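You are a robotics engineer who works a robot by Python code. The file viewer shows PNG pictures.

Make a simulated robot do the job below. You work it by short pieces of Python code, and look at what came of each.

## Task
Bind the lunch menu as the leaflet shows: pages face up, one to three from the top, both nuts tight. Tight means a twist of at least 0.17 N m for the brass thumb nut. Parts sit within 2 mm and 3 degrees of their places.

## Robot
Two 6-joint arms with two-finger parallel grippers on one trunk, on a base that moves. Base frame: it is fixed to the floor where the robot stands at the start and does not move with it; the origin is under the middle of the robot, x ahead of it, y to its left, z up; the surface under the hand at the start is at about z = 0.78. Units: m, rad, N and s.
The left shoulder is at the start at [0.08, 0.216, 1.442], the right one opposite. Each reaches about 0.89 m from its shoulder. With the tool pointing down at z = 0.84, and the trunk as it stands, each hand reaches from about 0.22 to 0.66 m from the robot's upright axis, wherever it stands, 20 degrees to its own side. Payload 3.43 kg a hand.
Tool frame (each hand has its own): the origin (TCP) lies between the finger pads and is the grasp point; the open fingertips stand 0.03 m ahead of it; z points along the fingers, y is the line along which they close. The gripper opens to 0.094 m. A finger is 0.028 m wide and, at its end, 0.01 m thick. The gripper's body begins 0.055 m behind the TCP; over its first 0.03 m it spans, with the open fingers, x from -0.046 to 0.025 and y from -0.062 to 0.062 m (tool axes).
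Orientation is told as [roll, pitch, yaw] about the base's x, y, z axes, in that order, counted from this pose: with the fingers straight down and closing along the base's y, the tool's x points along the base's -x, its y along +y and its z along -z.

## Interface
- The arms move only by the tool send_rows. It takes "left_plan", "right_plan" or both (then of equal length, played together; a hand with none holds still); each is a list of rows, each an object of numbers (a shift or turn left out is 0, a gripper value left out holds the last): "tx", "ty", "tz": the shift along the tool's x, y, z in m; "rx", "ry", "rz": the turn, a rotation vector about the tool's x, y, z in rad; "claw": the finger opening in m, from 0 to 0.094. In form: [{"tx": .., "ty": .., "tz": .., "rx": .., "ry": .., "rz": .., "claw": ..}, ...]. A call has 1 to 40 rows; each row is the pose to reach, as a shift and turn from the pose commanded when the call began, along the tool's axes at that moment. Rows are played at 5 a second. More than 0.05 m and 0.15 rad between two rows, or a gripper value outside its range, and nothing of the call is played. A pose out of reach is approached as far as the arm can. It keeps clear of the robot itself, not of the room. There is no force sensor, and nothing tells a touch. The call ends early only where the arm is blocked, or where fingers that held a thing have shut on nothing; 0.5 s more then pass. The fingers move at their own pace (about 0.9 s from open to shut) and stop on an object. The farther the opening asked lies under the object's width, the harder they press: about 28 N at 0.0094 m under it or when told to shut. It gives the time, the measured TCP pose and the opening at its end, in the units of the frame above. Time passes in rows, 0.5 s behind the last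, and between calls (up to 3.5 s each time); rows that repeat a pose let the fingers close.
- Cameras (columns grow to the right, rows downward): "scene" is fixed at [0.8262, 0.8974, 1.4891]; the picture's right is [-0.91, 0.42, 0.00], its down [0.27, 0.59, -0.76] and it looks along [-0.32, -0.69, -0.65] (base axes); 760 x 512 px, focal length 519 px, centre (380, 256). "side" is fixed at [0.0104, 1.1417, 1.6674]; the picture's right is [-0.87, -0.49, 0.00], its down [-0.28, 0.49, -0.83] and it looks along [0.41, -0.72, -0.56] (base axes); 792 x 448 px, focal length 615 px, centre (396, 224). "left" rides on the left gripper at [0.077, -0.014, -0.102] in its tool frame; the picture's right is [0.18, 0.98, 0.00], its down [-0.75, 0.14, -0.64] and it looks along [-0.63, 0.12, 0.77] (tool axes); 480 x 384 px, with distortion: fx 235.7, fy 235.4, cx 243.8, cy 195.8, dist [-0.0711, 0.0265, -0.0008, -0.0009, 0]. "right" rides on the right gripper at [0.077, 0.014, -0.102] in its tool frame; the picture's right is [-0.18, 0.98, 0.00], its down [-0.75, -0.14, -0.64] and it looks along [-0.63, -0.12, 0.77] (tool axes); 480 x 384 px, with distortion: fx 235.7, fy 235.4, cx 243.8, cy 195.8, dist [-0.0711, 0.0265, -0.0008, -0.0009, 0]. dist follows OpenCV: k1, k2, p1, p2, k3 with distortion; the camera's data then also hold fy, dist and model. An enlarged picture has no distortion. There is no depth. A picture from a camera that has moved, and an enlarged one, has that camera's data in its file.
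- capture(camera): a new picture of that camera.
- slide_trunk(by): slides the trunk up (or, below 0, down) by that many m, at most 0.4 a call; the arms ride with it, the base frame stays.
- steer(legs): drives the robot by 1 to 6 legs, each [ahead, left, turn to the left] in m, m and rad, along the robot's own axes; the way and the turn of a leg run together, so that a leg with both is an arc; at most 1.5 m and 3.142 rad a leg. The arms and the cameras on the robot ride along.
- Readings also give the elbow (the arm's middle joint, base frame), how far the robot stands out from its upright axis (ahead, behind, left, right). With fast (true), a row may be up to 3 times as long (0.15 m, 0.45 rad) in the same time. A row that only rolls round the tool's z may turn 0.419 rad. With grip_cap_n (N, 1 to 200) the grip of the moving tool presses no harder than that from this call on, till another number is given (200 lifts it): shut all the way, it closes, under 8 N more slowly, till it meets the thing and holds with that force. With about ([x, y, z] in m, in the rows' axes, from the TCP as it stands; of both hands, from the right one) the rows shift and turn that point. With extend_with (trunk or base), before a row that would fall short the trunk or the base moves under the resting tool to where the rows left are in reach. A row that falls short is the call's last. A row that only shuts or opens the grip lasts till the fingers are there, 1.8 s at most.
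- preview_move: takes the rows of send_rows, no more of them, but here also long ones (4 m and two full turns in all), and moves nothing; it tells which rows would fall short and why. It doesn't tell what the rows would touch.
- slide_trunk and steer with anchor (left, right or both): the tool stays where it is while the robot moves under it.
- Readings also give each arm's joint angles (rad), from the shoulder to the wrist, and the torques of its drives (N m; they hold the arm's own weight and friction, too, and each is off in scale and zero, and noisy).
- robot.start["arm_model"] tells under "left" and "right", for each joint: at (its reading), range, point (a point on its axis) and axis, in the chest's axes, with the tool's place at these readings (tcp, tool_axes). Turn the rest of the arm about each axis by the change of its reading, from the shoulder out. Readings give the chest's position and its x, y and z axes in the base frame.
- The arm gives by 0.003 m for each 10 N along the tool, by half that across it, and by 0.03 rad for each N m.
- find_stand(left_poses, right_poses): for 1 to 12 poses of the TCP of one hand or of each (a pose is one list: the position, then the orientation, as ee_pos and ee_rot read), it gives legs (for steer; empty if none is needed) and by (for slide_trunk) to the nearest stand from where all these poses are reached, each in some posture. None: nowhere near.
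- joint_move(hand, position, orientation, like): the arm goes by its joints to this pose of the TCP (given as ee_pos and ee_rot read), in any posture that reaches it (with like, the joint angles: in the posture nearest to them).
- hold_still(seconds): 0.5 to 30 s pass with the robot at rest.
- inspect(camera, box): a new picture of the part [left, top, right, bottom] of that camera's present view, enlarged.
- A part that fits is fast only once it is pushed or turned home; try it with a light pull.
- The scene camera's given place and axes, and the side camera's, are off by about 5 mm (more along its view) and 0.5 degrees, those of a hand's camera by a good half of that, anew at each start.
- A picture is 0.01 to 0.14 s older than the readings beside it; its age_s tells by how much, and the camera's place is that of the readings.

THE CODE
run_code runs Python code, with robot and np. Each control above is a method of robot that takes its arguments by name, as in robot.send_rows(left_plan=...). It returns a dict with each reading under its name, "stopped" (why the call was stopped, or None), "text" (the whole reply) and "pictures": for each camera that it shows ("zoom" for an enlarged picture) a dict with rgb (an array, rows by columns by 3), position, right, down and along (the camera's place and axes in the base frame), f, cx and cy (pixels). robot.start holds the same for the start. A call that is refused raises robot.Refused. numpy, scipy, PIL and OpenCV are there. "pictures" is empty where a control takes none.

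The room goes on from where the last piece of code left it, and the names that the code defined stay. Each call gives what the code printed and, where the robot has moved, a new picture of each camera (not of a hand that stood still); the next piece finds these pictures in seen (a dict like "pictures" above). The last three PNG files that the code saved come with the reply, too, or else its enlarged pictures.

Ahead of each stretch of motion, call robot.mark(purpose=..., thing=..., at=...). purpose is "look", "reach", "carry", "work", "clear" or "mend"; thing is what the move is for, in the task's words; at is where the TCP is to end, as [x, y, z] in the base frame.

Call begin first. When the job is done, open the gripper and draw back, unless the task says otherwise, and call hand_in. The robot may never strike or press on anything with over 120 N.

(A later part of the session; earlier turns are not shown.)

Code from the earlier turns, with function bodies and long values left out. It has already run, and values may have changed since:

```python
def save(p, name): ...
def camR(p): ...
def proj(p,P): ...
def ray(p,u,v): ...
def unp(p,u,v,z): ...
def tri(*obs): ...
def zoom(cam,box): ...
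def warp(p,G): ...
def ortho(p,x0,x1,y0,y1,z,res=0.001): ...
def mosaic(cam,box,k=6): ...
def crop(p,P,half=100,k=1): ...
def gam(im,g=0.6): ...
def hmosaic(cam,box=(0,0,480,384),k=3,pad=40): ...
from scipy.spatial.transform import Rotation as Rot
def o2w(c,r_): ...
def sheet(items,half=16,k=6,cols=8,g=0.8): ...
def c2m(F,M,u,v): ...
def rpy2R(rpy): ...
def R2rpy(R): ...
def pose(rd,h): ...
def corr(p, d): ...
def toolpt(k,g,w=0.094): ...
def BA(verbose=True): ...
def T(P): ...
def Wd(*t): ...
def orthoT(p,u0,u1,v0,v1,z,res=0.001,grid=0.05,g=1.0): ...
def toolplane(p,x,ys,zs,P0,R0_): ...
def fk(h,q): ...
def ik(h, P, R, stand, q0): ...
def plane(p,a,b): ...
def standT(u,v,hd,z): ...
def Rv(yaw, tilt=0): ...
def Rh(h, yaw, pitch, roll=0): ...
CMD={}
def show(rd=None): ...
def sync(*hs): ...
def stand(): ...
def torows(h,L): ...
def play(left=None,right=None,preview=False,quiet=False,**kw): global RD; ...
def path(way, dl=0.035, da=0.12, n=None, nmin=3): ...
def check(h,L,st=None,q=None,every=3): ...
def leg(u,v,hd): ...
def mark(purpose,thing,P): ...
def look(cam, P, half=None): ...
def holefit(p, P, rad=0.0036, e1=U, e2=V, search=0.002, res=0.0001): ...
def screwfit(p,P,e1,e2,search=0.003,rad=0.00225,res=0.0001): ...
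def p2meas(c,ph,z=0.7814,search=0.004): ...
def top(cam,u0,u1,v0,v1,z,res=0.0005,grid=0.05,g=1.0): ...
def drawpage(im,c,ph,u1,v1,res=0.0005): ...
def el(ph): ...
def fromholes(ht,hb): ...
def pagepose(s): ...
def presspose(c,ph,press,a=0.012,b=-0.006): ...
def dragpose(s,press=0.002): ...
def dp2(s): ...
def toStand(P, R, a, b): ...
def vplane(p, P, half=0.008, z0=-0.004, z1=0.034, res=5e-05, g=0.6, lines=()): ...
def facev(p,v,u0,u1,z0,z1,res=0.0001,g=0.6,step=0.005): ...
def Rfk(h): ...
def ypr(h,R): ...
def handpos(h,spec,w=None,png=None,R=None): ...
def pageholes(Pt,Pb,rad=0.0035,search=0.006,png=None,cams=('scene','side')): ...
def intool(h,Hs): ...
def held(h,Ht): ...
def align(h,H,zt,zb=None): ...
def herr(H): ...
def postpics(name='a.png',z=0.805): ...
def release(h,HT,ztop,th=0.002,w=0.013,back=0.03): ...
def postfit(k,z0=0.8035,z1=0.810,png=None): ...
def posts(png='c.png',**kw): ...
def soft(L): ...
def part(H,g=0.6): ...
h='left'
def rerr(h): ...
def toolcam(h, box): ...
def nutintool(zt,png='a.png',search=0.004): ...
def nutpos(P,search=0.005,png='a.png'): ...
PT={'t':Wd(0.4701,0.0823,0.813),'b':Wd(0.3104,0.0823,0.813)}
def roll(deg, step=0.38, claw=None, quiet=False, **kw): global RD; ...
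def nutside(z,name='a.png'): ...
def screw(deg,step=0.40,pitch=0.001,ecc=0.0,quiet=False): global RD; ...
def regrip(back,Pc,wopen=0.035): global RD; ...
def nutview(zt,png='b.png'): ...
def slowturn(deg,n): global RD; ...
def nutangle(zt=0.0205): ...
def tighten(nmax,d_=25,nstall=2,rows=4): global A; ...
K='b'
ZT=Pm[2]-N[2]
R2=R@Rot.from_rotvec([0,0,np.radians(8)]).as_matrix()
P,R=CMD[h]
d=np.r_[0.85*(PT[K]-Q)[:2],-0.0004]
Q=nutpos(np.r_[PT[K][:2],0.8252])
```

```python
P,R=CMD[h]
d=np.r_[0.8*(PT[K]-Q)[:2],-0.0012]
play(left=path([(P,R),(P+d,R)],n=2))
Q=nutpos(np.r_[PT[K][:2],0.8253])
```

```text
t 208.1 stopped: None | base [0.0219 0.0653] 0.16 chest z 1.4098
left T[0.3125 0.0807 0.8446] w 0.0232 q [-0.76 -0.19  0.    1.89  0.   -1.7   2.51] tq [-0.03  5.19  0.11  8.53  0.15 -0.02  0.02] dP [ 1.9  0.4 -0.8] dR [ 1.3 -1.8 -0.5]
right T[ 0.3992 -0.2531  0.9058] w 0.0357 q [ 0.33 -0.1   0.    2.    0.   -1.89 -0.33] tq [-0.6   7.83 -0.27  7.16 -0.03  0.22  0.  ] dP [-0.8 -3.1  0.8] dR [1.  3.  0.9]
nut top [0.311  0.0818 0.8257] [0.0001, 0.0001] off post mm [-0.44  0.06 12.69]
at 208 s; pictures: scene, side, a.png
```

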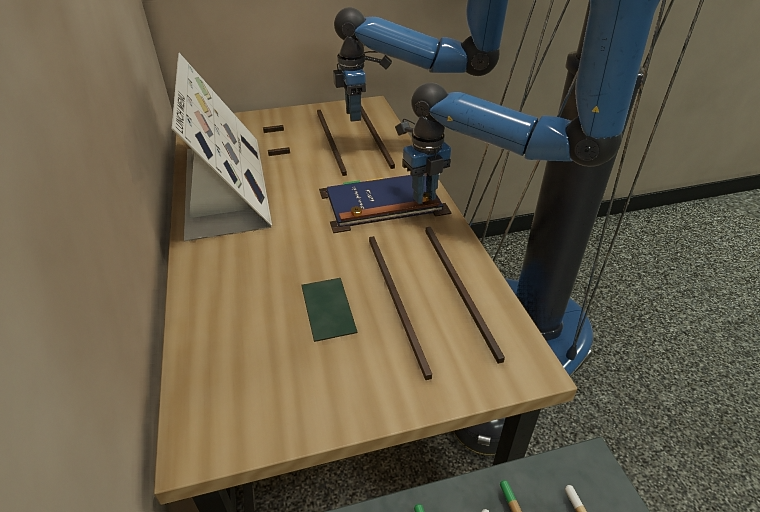

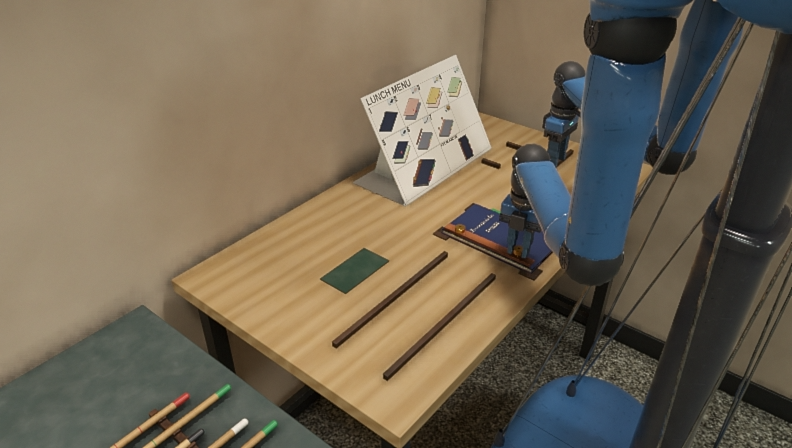

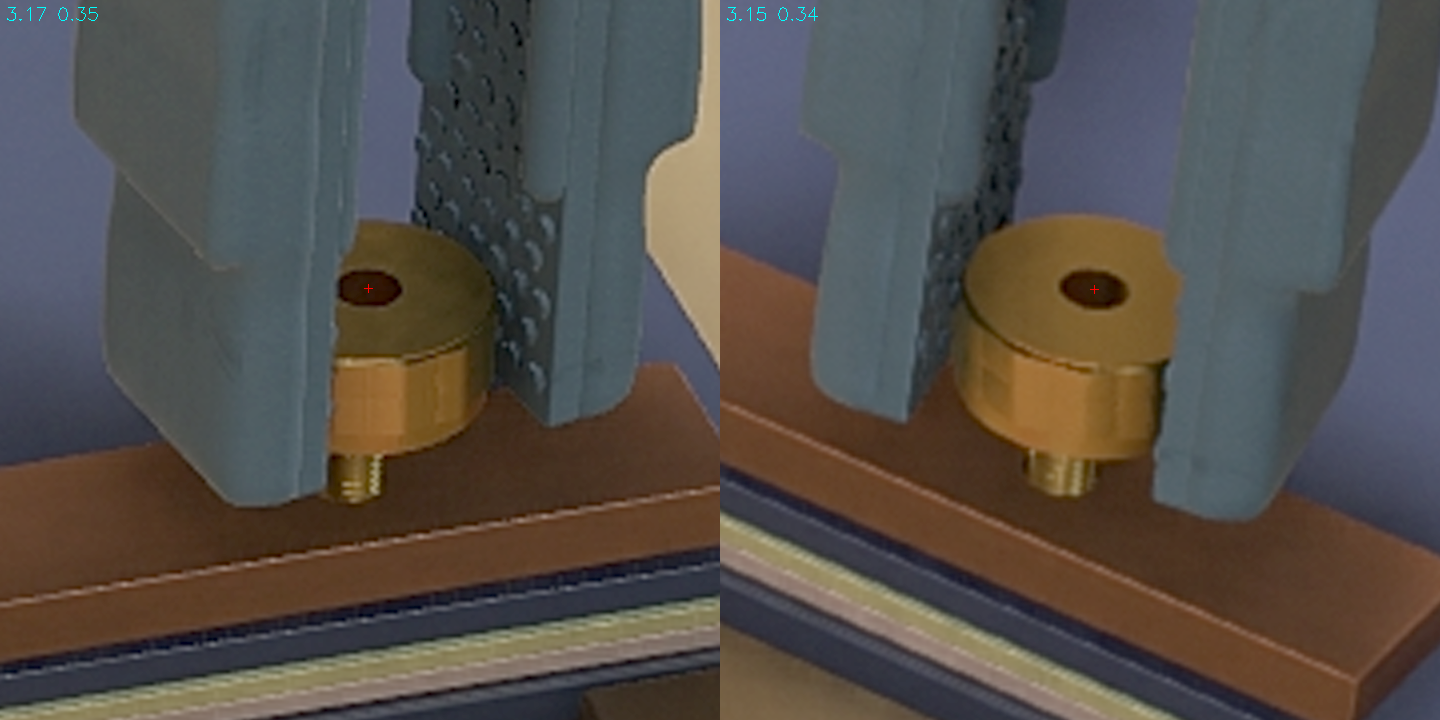

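```python
P,R=CMD[h]
P1=P+np.r_[0.6*(PT[K]-Q)[:2],-0.001]
play(left=path([(P,R),(P1,R),(P1-[0,0,0.0045],R)],n=5))
Q=nutpos(np.r_[PT[K][:2],0.8205])
if Q[2]<0.8215:
    P,R=CMD[h]
    play(left=path([(P,R),(P+[0,0,0.8186-Q[2]-0.0022],R)],n=3))
    Q=nutpos(np.r_[PT[K][:2],0.8186])
print(T(CMD[h][0]))
nutintool(ZT,'b.png')
```

```text
t 209.4 stopped: None | base [0.0219 0.0652] 0.16 chest z 1.4099
left T[0.3104 0.0827 0.839 ] w 0.0232 q [-0.76 -0.2   0.    1.87 -0.   -1.67  2.5 ] tq [-0.13  4.83 -0.32  8.17 -0.01  0.04  0.09] dP [-0.6  2.4 -0.9] dR [ 1.5 -2.8 -0.5]
right T[ 0.3992 -0.2532  0.9059] w 0.0357 q [ 0.33 -0.1   0.    2.    0.   -1.89 -0.33] tq [-0.8   8.33 -0.76  7.04  0.03  0.25  0.05] dP [-0.8 -3.2  0.9] dR [1.  3.  0.9]
nut top [0.3113 0.0821 0.8186] [0.0001, 0.0001] off post mm [-0.08  0.37  5.57]
t 210.1 stopped: None | base [0.0219 0.0653] 0.16 chest z 1.4099
left T[0.3103 0.0827 0.839 ] w 0.0232 q [-0.76 -0.2   0.    1.87 -0.   -1.67  2.51] tq [-0.33  3.49 -0.35  6.99  0.55 -0.27  0.06] dP [-0.6  2.4  1.3] dR [ 1.5 -2.8 -0.5]
right T[ 0.3992 -0.253   0.9059] w 0.0357 q [ 0.33 -0.1   0.    2.    0.   -1.89 -0.33] tq [-0.46  7.77 -0.13  6.53  0.02  0.22  0.  ] dP [-0.8 -3.   0.9] dR [1.  3.  0.9]
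nut top [0.3113 0.082  0.8185] [0.0001, 0.0001] off post mm [-0.1   0.33  5.52]
[0.3109 0.0802 0.8377]
nut in tool mm [ 0.65 -0.03 20.08] 3.14 0.55
at 210 s; pictures: scene, left, side, a.png, b.png
```

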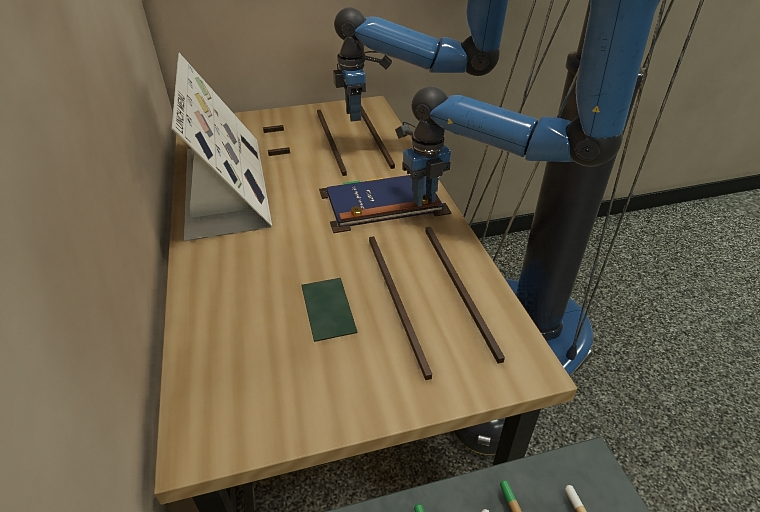

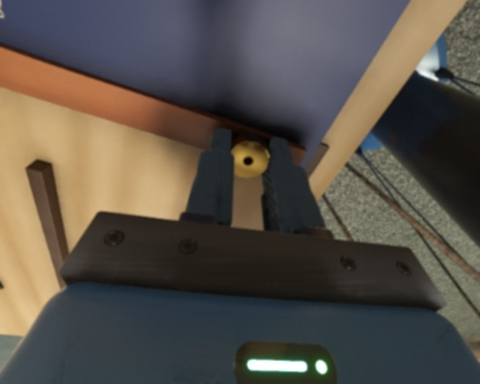

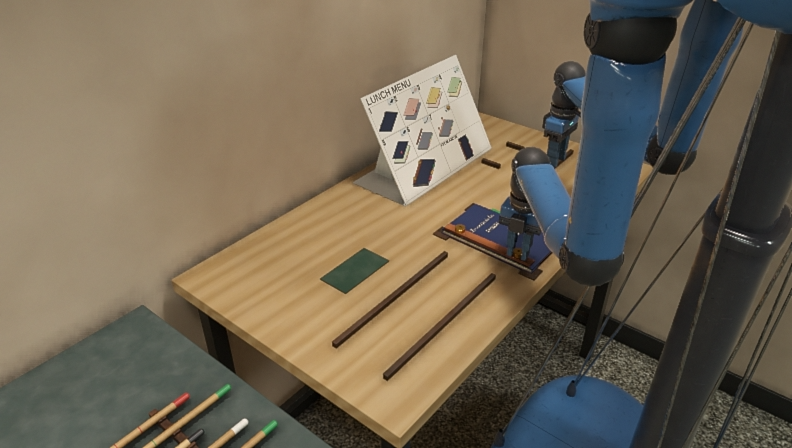

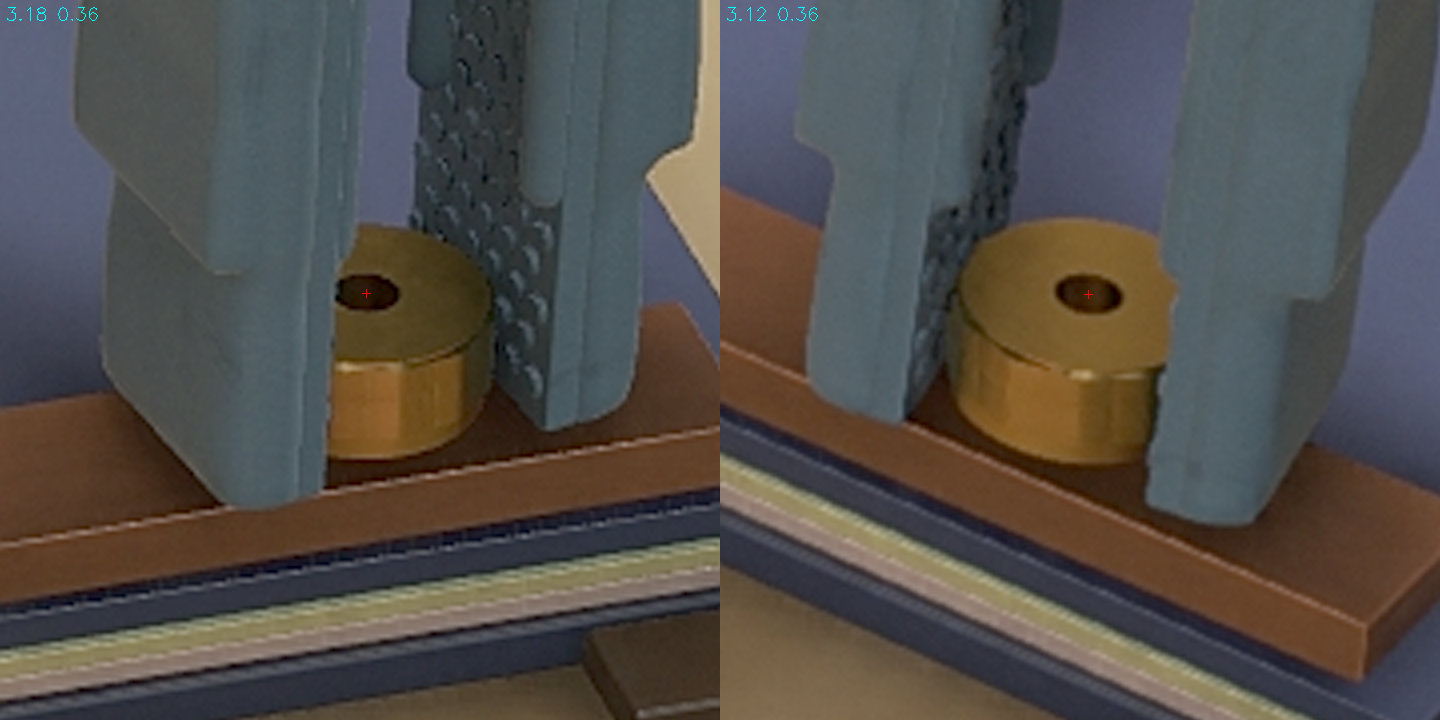

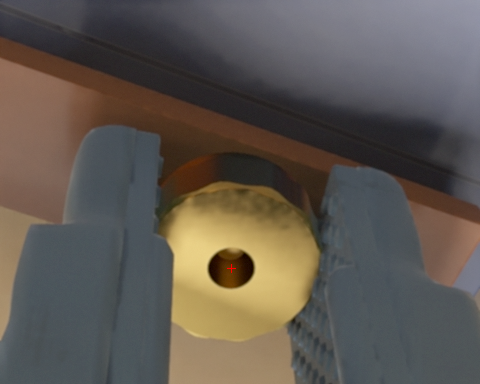

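```python
P,R=CMD[h]
PC=P+R@[0.0006,0,0]; print(T(PC))
mark('work','second brass thumb nut',np.r_[PC[:2],0.8345])
screw(305,ecc=0.0006); TOT=305
nutintool(ZT,'b.png'); nutside(0.8177); show()
```

```text
[0.311  0.0797 0.8377]
J7 -2.824 tq [-0.27, 4.17, -0.45, 6.82, -0.6, -0.1, 0.08] w 0.0232 [-1.   4.9 -1.8] cmd z 0.8369
nut in tool mm [ 0.41  0.04 20.08] 3.27 0.19
nut top by side cam [0.3113 0.0817 0.8175] 3.29 0.15
t 213.5 stopped: None | base [0.0219 0.0652] 0.16 chest z 1.411
left T[0.3101 0.0815 0.8363] w 0.0232 q [-0.75 -0.2   0.    1.86  0.   -1.67 -2.82] tq [-0.27  4.17 -0.45  6.82 -0.6  -0.1   0.08] dP [-0.4  1.6 -0.6] dR [-0.6  5.8 -2.4]
right T[ 0.3999 -0.2535  0.9056] w 0.0357 q [ 0.33 -0.1   0.    2.    0.   -1.89 -0.33] tq [-0.22  7.84 -0.72  6.8   0.    0.16  0.02] dP [-0.1 -3.5  0.6] dR [1.  3.  0.9]
at 213 s; pictures: scene, left, side, b.png, a.png
```

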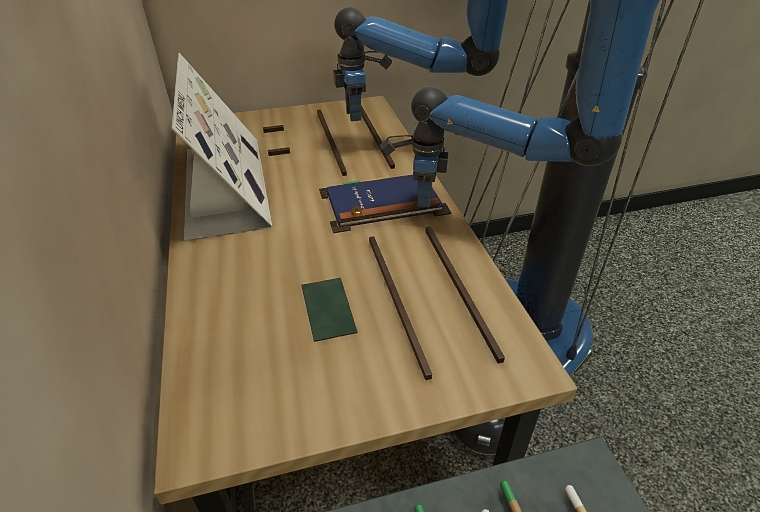

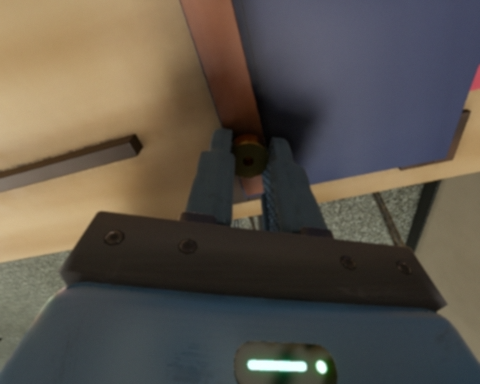

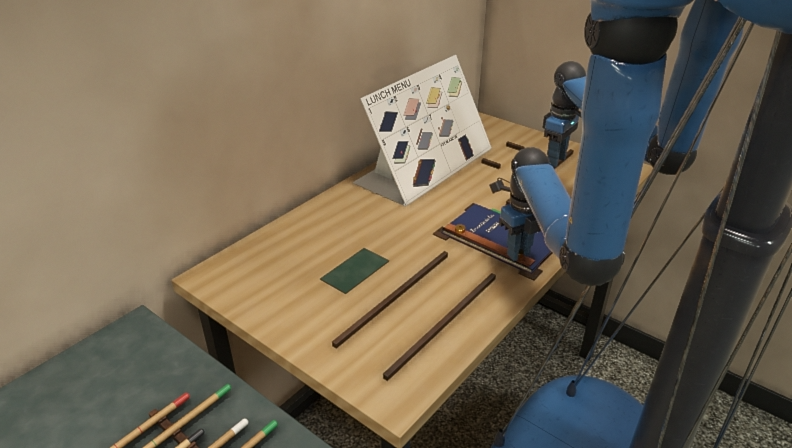

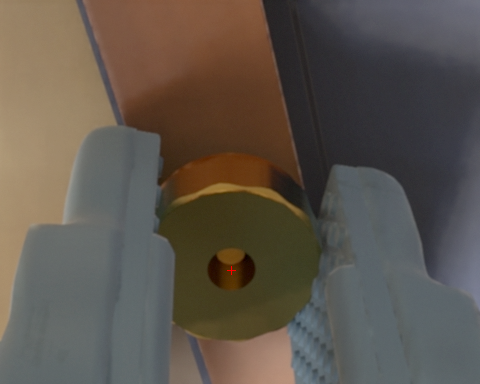

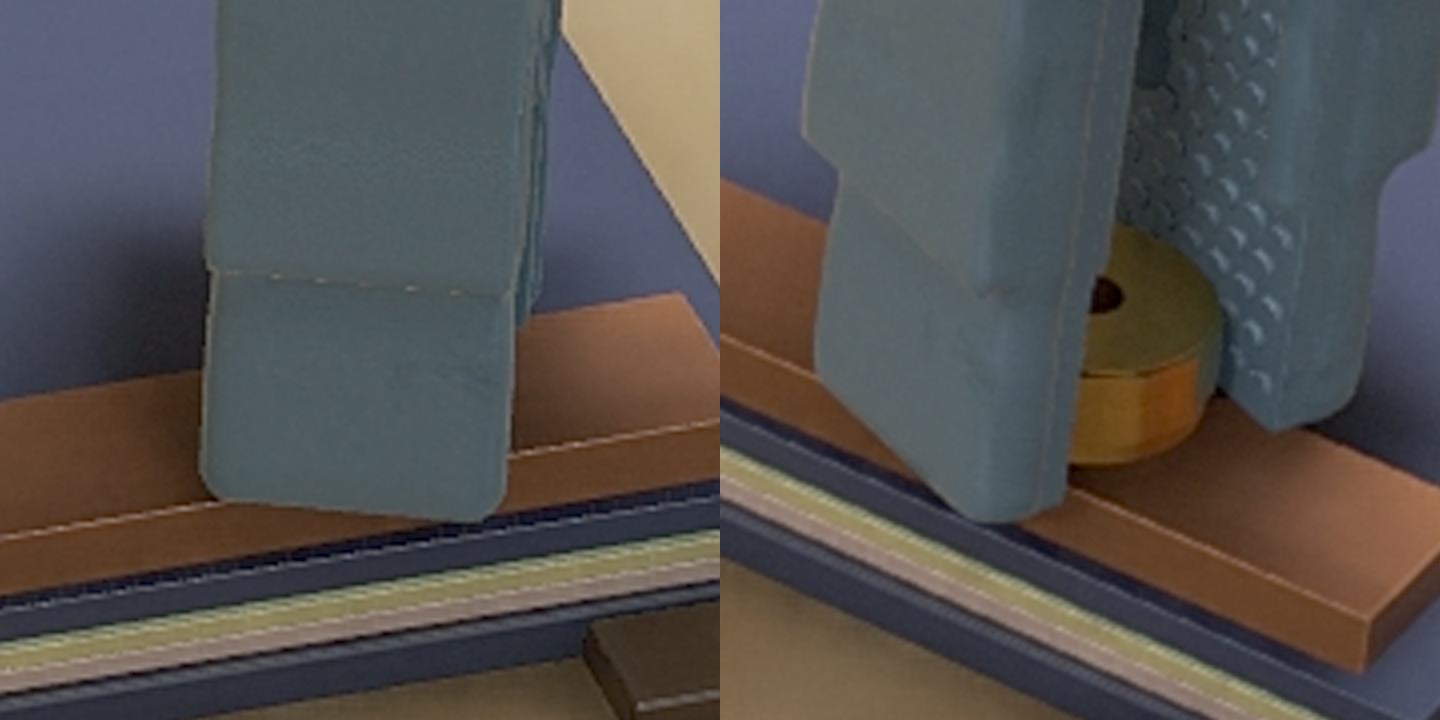

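```python
regrip(330,np.r_[PC[:2],0.8384])
q_=nutintool(0.0203,'b.png'); nutside(0.8177)
```

```text
t 219.1 stopped: None | base [0.0219 0.0652] 0.16 chest z 1.4108
left T[0.3122 0.0824 0.8374] w 0.0219 q [-0.76 -0.2   0.    1.87 -0.   -1.67  2.94] tq [-0.36  5.05 -0.42  8.5  -0.03 -0.1   0.06] dP [ 1.1  2.7 -1. ] dR [ 2.  -1.1 -1.8]
right T[ 0.4001 -0.2532  0.9056] w 0.0357 q [ 0.33 -0.1   0.    2.    0.   -1.89 -0.33] tq [-0.6   8.22 -0.28  6.82  0.    0.17  0.  ] dP [ 0.1 -3.2  0.6] dR [1.  3.  0.9]
nut in tool mm [ 0.86 -0.1  20.3 ] 3.19 0.3
nut top by side cam [0.3122 0.0817 0.8175] 3.11 0.36
at 219 s; pictures: scene, left, side, b.png, a.png
```

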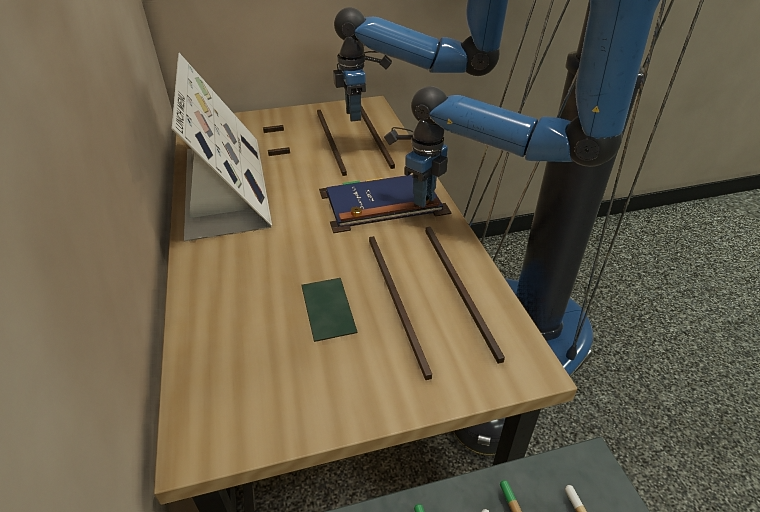

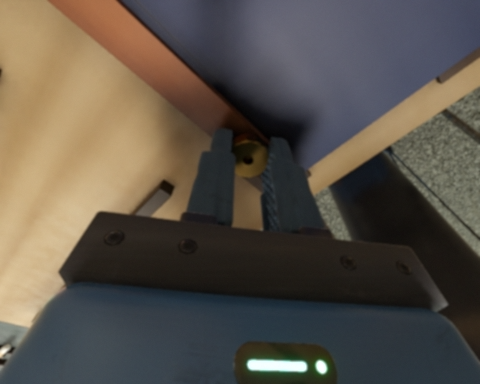

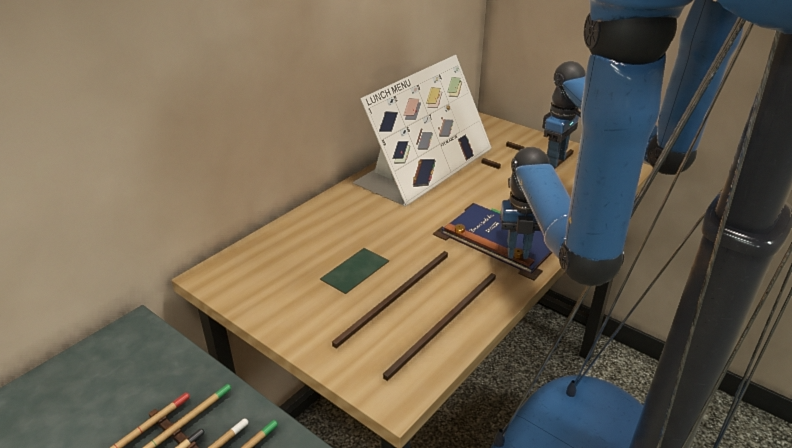

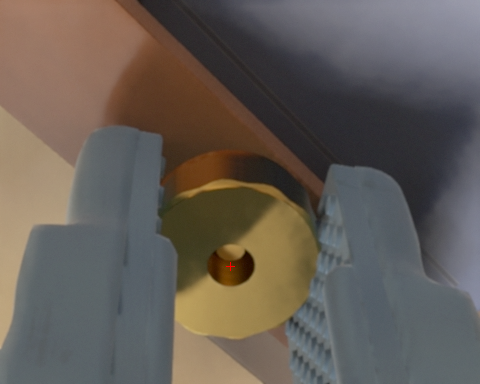

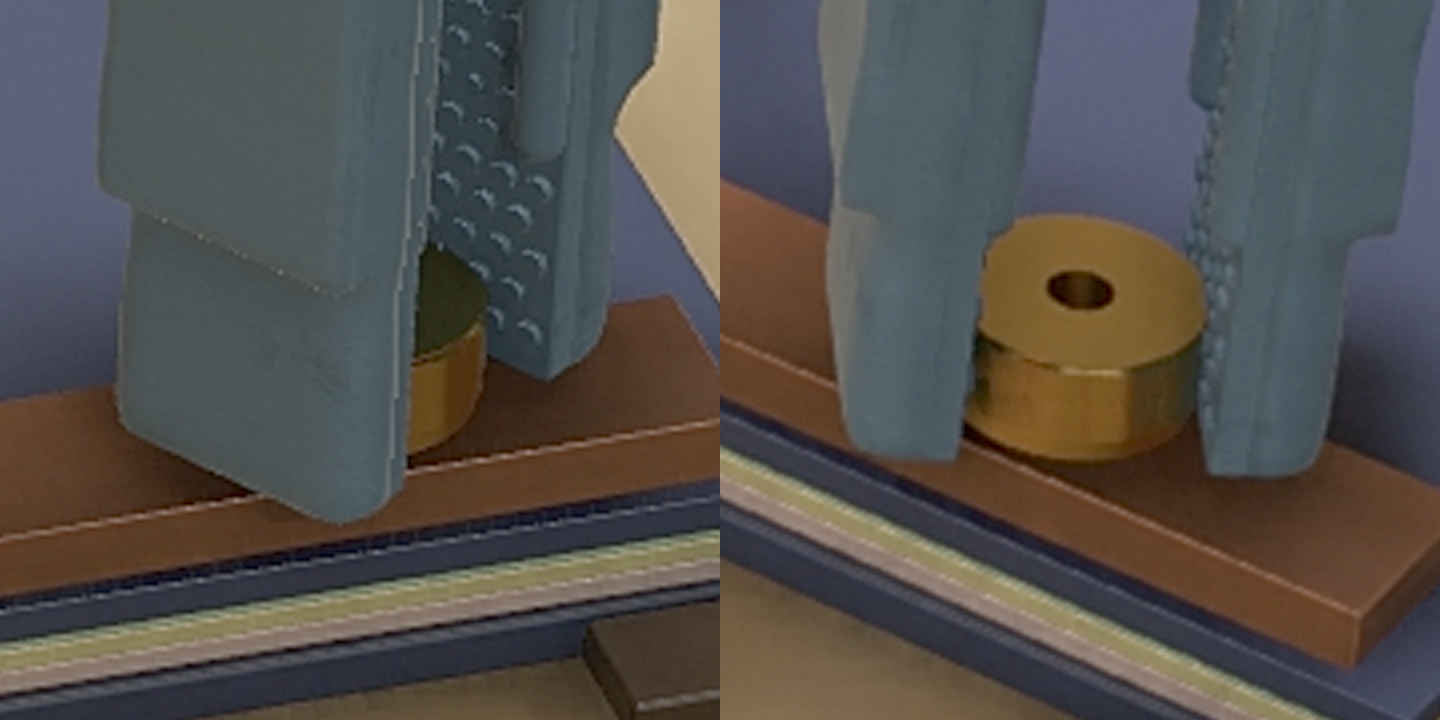

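```python
screw(330,ecc=0.0006); TOT+=330
regrip(330,np.r_[PC[:2],0.8377])
q_=nutintool(0.0204,'b.png'); nutside(0.8167)
```

```text
J7 -2.822 tq [0.3, 3.65, -0.14, 7.68, -0.06, 0.1, 0.05] w 0.0213 [ 0.5  0.2 -6.3] cmd z 0.8375
t 228.1 stopped: None | base [0.0219 0.0652] 0.16 chest z 1.4108
left T[0.3106 0.0829 0.8352] w 0.0225 q [-0.76 -0.2   0.    1.86 -0.   -1.66  2.94] tq [-0.25  4.72 -0.64  8.53 -0.01 -0.1   0.1 ] dP [-0.4  3.3 -2.5] dR [ 2.5 -1.9 -1.8]
right T[ 0.3983 -0.2531  0.9071] w 0.0357 q [ 0.33 -0.1   0.    2.    0.   -1.89 -0.33] tq [-0.58  8.   -0.59  6.92  0.01  0.19 -0.03] dP [-1.7 -3.1  2.1] dR [1.  3.  0.9]
nut in tool mm [ 0.81  0.1  20.4 ] 3.2 0.32
nut top by side cam [0.3117 0.0817 0.8171] 3.16 0.35
at 228 s; pictures: scene, side, b.png, a.png
```

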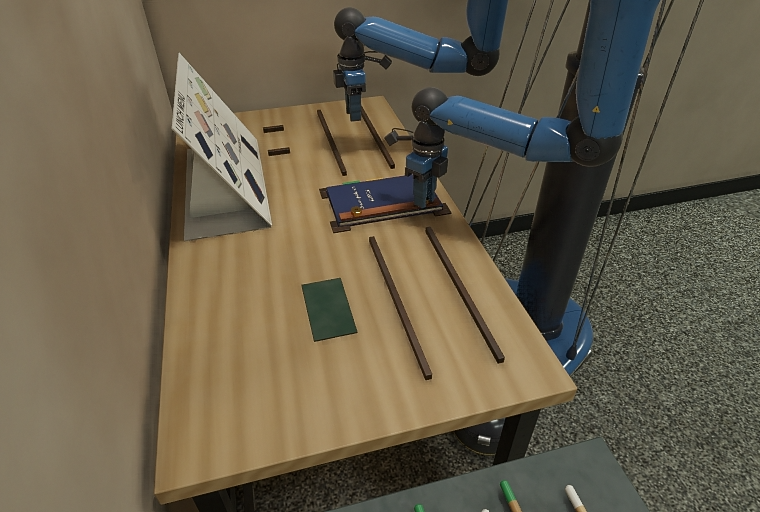

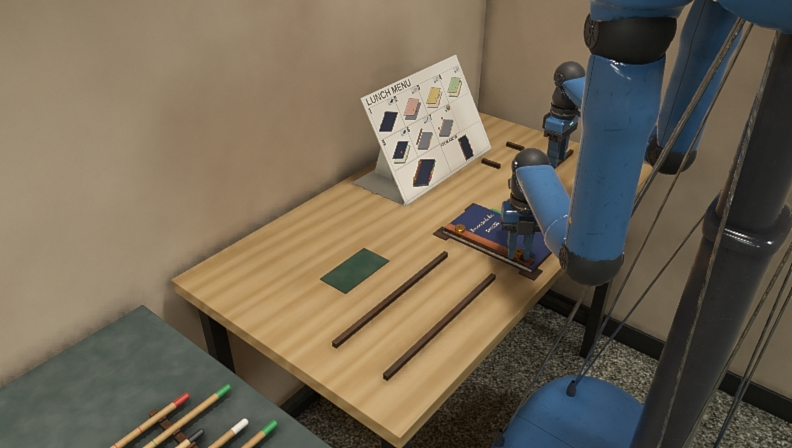

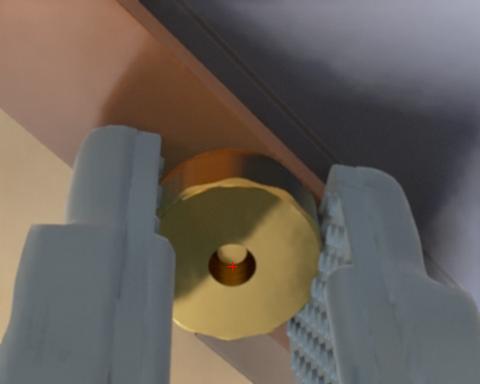

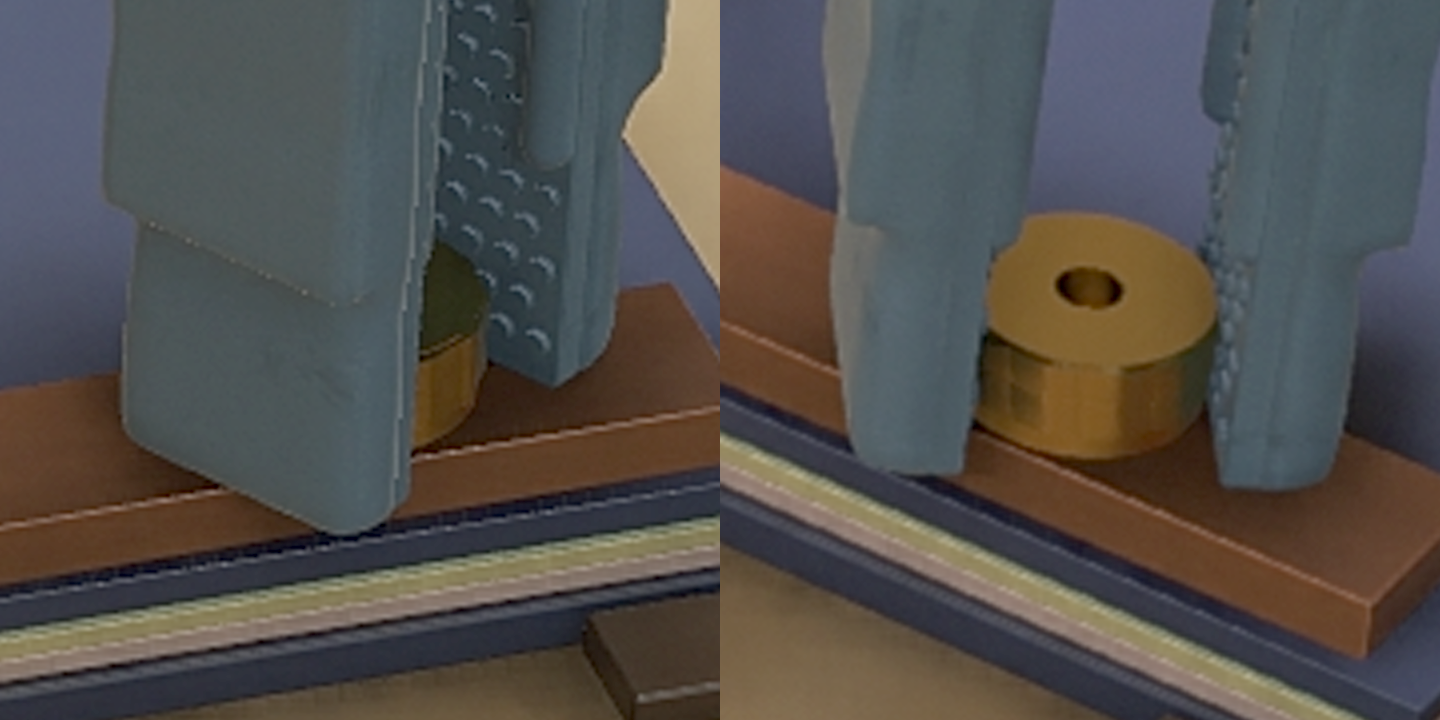

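```python
screw(330,ecc=0.0); TOT+=330
regrip(330,np.r_[PC[:2],0.8375])
q_=nutintool(0.020,None); nutside(0.8158)
screw(330,ecc=0.0); TOT+=330
regrip(330,np.r_[PC[:2],0.8372])
q_=nutintool(0.0205,'b.png'); nutside(0.8149); print(TOT)
```

```text
J7 -2.82 tq [-0.16, 5.57, -0.55, 8.45, 0.13, 0.07, 0.08] w 0.0211 [ 0.  -0.3 -2.3] cmd z 0.8368
t 236.9 stopped: None | base [0.0219 0.0652] 0.16 chest z 1.4108
left T[0.3103 0.0829 0.836 ] w 0.0229 q [-0.75 -0.19  0.    1.86  0.   -1.67  2.93] tq [-0.26  5.14 -0.5   8.18 -0.03 -0.11  0.04] dP [-0.7  3.2 -1.5] dR [-2.3  3.3 -1.8]
right T[ 0.3982 -0.2532  0.9071] w 0.0357 q [ 0.33 -0.1   0.    2.    0.   -1.89 -0.33] tq [-0.71  7.91 -0.6   7.11 -0.02  0.18  0.03] dP [-1.8 -3.2  2.1] dR [1.  3.  0.9]
nut in tool mm [ 0.28 -0.   20.  ] 3.2 0.31
nut top by side cam [0.312  0.0817 0.8157] 3.16 0.32
J7 -2.826 tq [-0.83, 4.79, -0.18, 9.07, 0.13, -0.19, 0.06] w 0.0226 [-0.1  2.8 -6.5] cmd z 0.8366
t 245.9 stopped: None | base [0.0219 0.0653] 0.16 chest z 1.4108
left T[0.3106 0.0808 0.8345] w 0.0226 q [-0.76 -0.2   0.    1.86  0.   -1.66  2.94] tq [-0.52  4.72 -0.55  8.32  0.08 -0.08  0.17] dP [-0.4  1.1 -2.7] dR [-4.4 -0.6 -3.8]
right T[ 0.3983 -0.2531  0.9071] w 0.0357 q [ 0.33 -0.1   0.    2.    0.   -1.89 -0.33] tq [-0.41  7.93 -1.08  6.79 -0.07  0.15  0.04] dP [-1.7 -3.1  2.1] dR [1.  3.  0.9]
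nut in tool mm [ 0.77 -0.12 20.5 ] 3.28 0.34
nut top by side cam [0.3111 0.0817 0.8152] 3.17 0.25
1295
at 246 s; pictures: scene, side, b.png, a.png
```

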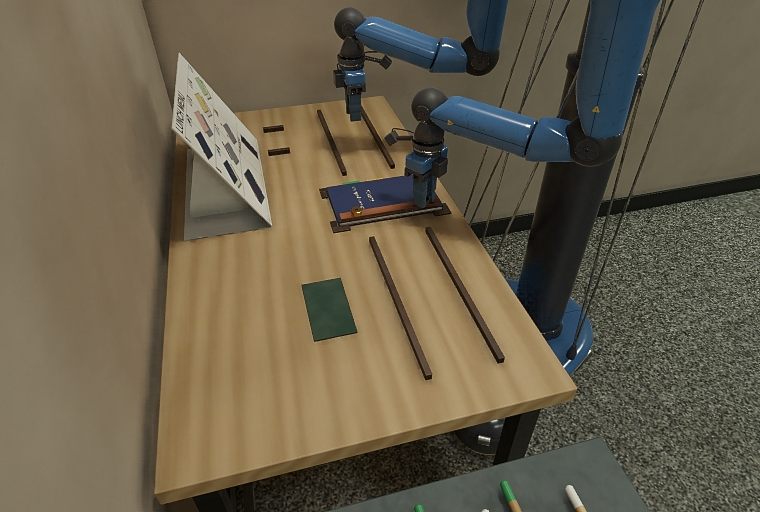

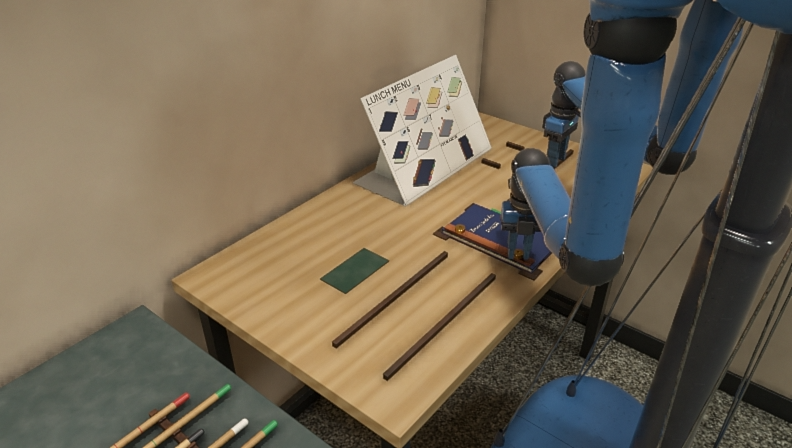

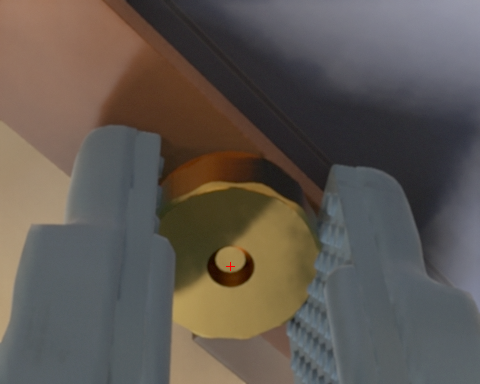

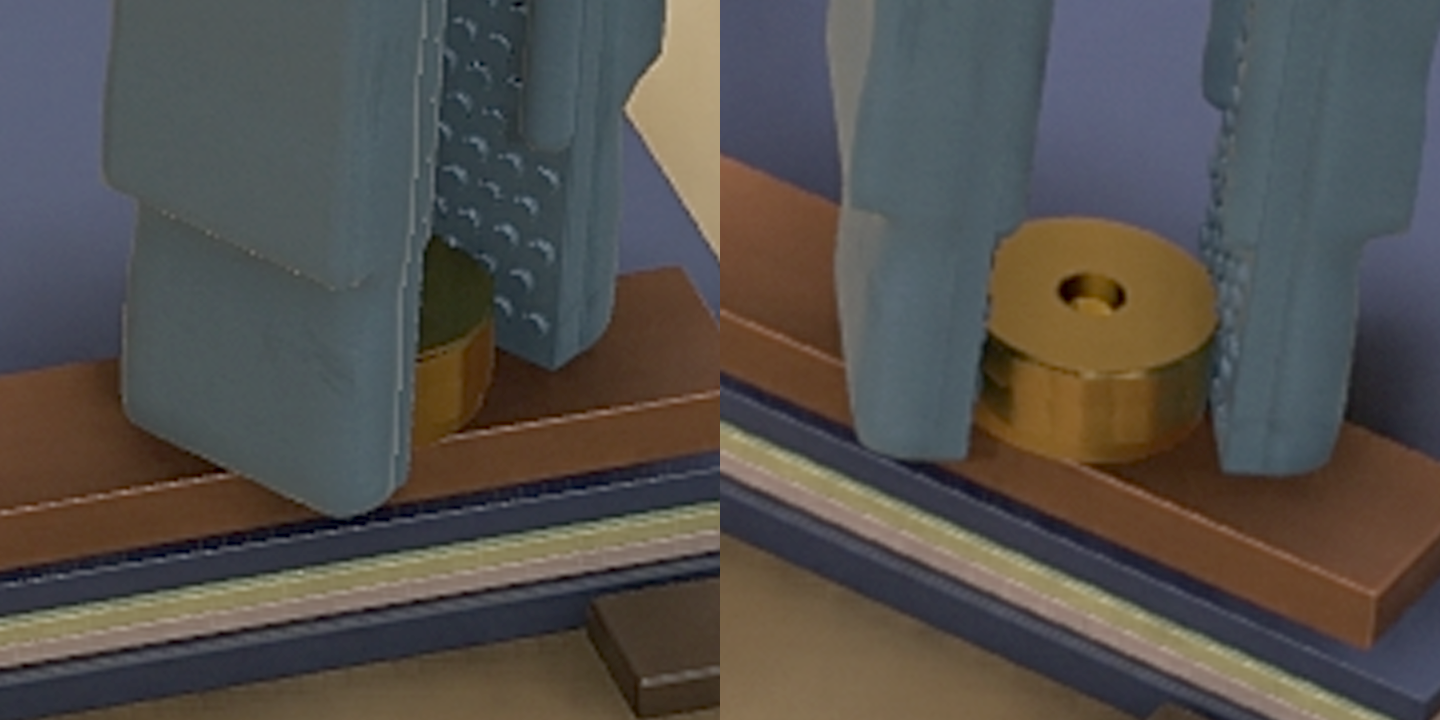

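```python
A=nutangle(); print(A)
screw(330,ecc=0.0002); TOT+=330
B=nutangle(); print(B); show()
q_=nutintool(0.0205,'b.png'); nutside(0.8141); print(TOT)
```

```text
(np.float64(-7.5), np.float64(0.96), array([ 0.7, -0.1, 20.5]))
J7 -2.819 tq [-0.67, 3.32, -0.14, 8.36, 0.19, -0.18, -0.06] w 0.0229 [-2.8 -3.1 -3.3] cmd z 0.8363
(np.float64(-0.5), np.float64(0.7), array([ 0.89, -0.1 , 20.5 ]))
t 249.5 stopped: None | base [0.0219 0.0652] 0.16 chest z 1.4109
left T[0.3105 0.0825 0.8357] w 0.0229 q [-0.76 -0.2   0.    1.86  0.   -1.66 -2.82] tq [-0.67  3.32 -0.14  8.36  0.19 -0.18 -0.06] dP [-0.5  2.9 -0.6] dR [-3.  -4.1 -3.4]
right T[ 0.3983 -0.2531  0.9072] w 0.0357 q [ 0.33 -0.1   0.    2.    0.   -1.89 -0.33] tq [-0.87  8.14 -0.39  7.36 -0.01  0.17  0.04] dP [-1.7 -3.1  2.2] dR [1.  3.  0.9]
nut in tool mm [ 0.9 -0.1 20.5] 3.26 0.24
nut top by side cam [0.3115 0.0817 0.8145] 3.11 0.11
1625
at 249 s; pictures: scene, left, side, b.png, a.png
```

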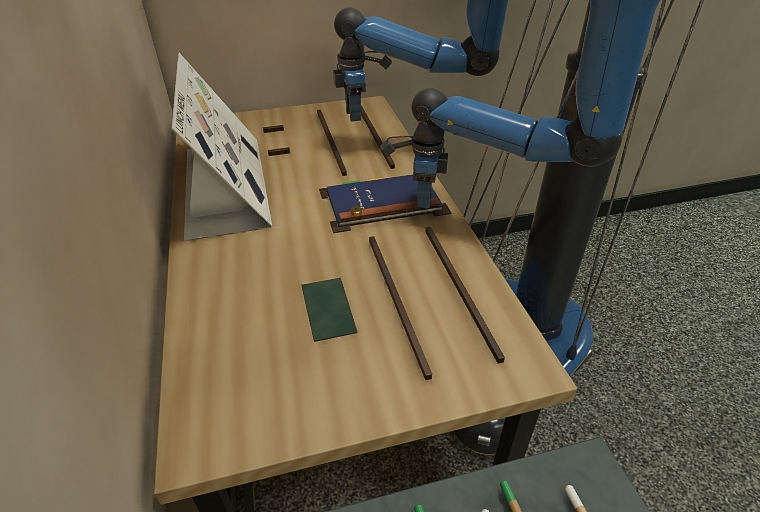

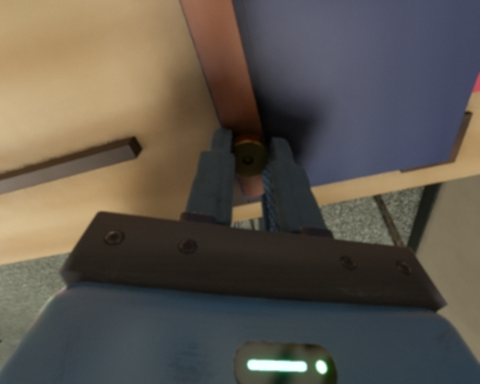

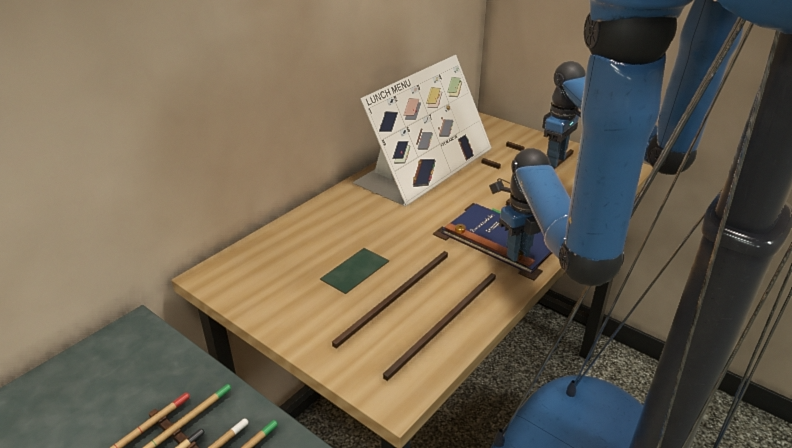

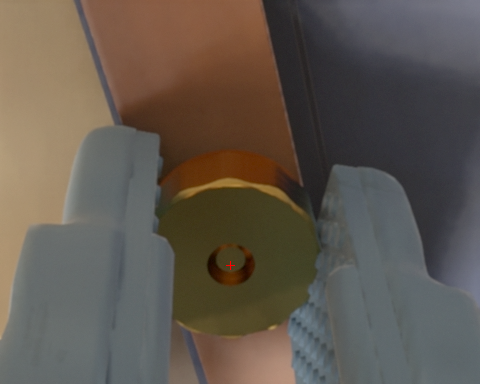

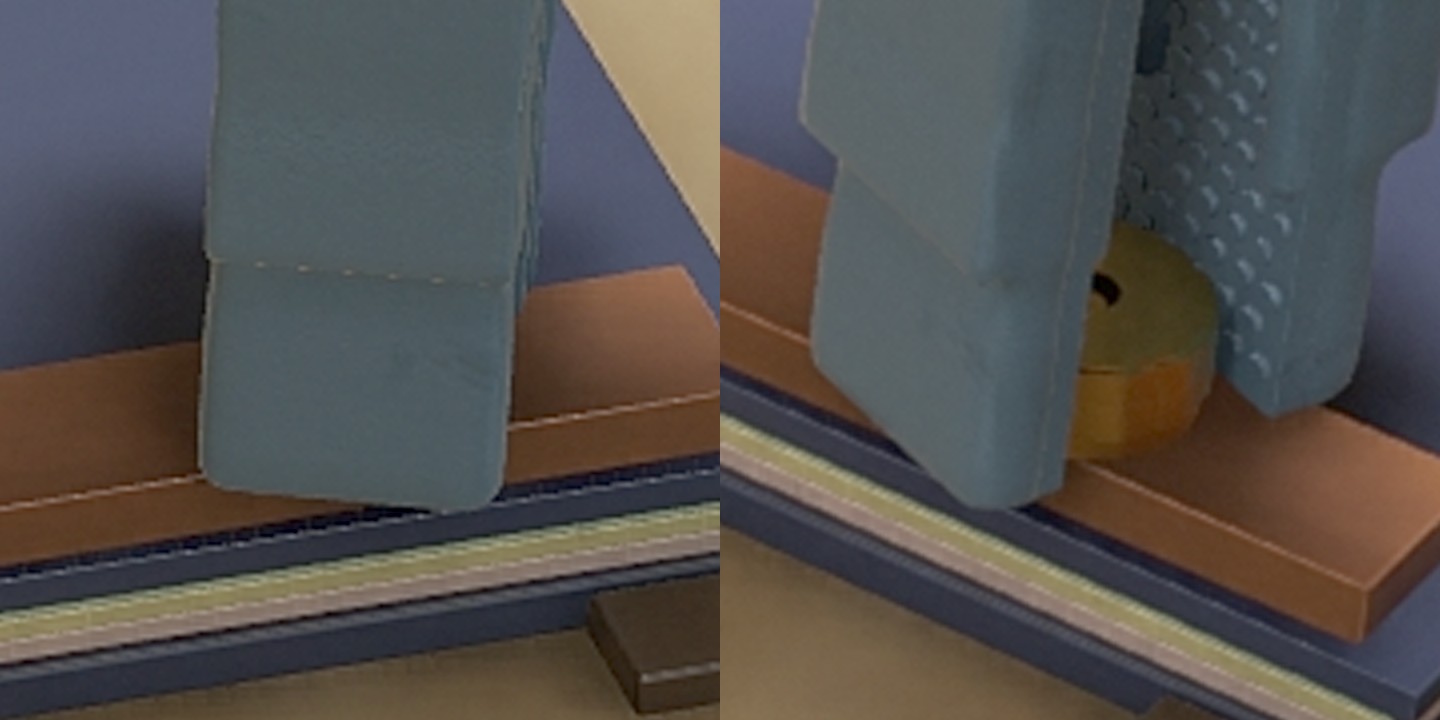

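```python
regrip(270,np.r_[PC[:2],0.8360])
A=nutangle(); print(A)
tighten(10,20,nstall=2)
q_=nutintool(0.0205,'b.png'); nutside(0.8139); show()
```

```text
t 254.2 stopped: None | base [0.0219 0.0652] 0.16 chest z 1.4108
left T[0.3107 0.0827 0.8353] w 0.0229 q [-0.76 -0.2   0.    1.86  0.   -1.66  1.9 ] tq [-0.67  4.07 -0.51  8.53  0.11  0.06  0.08] dP [-0.4  3.1 -0.7] dR [-0.8 -1.8  0.4]
right T[ 0.3983 -0.2531  0.9071] w 0.0357 q [ 0.33 -0.1   0.    2.    0.   -1.89 -0.33] tq [-1.28  8.02 -0.51  6.82 -0.05  0.19  0.14] dP [-1.7 -3.1  2.1] dR [1.  3.  0.9]
(np.float64(2.0), np.float64(0.95), array([ 0.09, -0.04, 20.5 ]))
None J7 1.534 tq [0.02, 4.16, -0.44, 8.58, -0.12, -0.07, 0.07] w 0.0215 (array([-0.1, -0.4, -9.6]), array([  0. ,   0. , -10.5]))
   angle (np.float64(11.5), np.float64(0.82), array([ 0.7,  0. , 20.5])) slip 20.5
None J7 1.196 tq [-0.32, 5.72, -0.5, 8.93, 0.21, -0.15, -0.17] w 0.0229 (array([-2. ,  0.4,  2.2]), array([-3.6, -1.7,  2.5]))
   angle (np.float64(-7.0), np.float64(0.97), array([ 0.25, -0.04, 20.5 ])) slip 18.5
nut in tool mm [ 0.28 -0.03 20.5 ] 3.23 0.46
nut top by side cam [0.3077 0.0817 0.8149] 3.15 0.06
t 257.0 stopped: None | base [0.0219 0.0653] 0.16 chest z 1.4108
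left T[0.3111 0.082  0.8345] w 0.0229 q [-0.76 -0.19  0.    1.86  0.   -1.66  1.2 ] tq [-0.32  5.72 -0.5   8.93  0.21 -0.15 -0.17] dP [ 0.1  2.3 -1.5] dR [-3.6 -1.7  2.5]
right T[ 0.3983 -0.2532  0.9071] w 0.0357 q [ 0.33 -0.1   0.    2.    0.   -1.89 -0.33] tq [ 0.09  8.14 -0.62  6.84  0.01  0.14 -0.01] dP [-1.7 -3.2  2.1] dR [1.  3.  0.9]
at 257 s; pictures: scene, left, side, b.png, a.png
```

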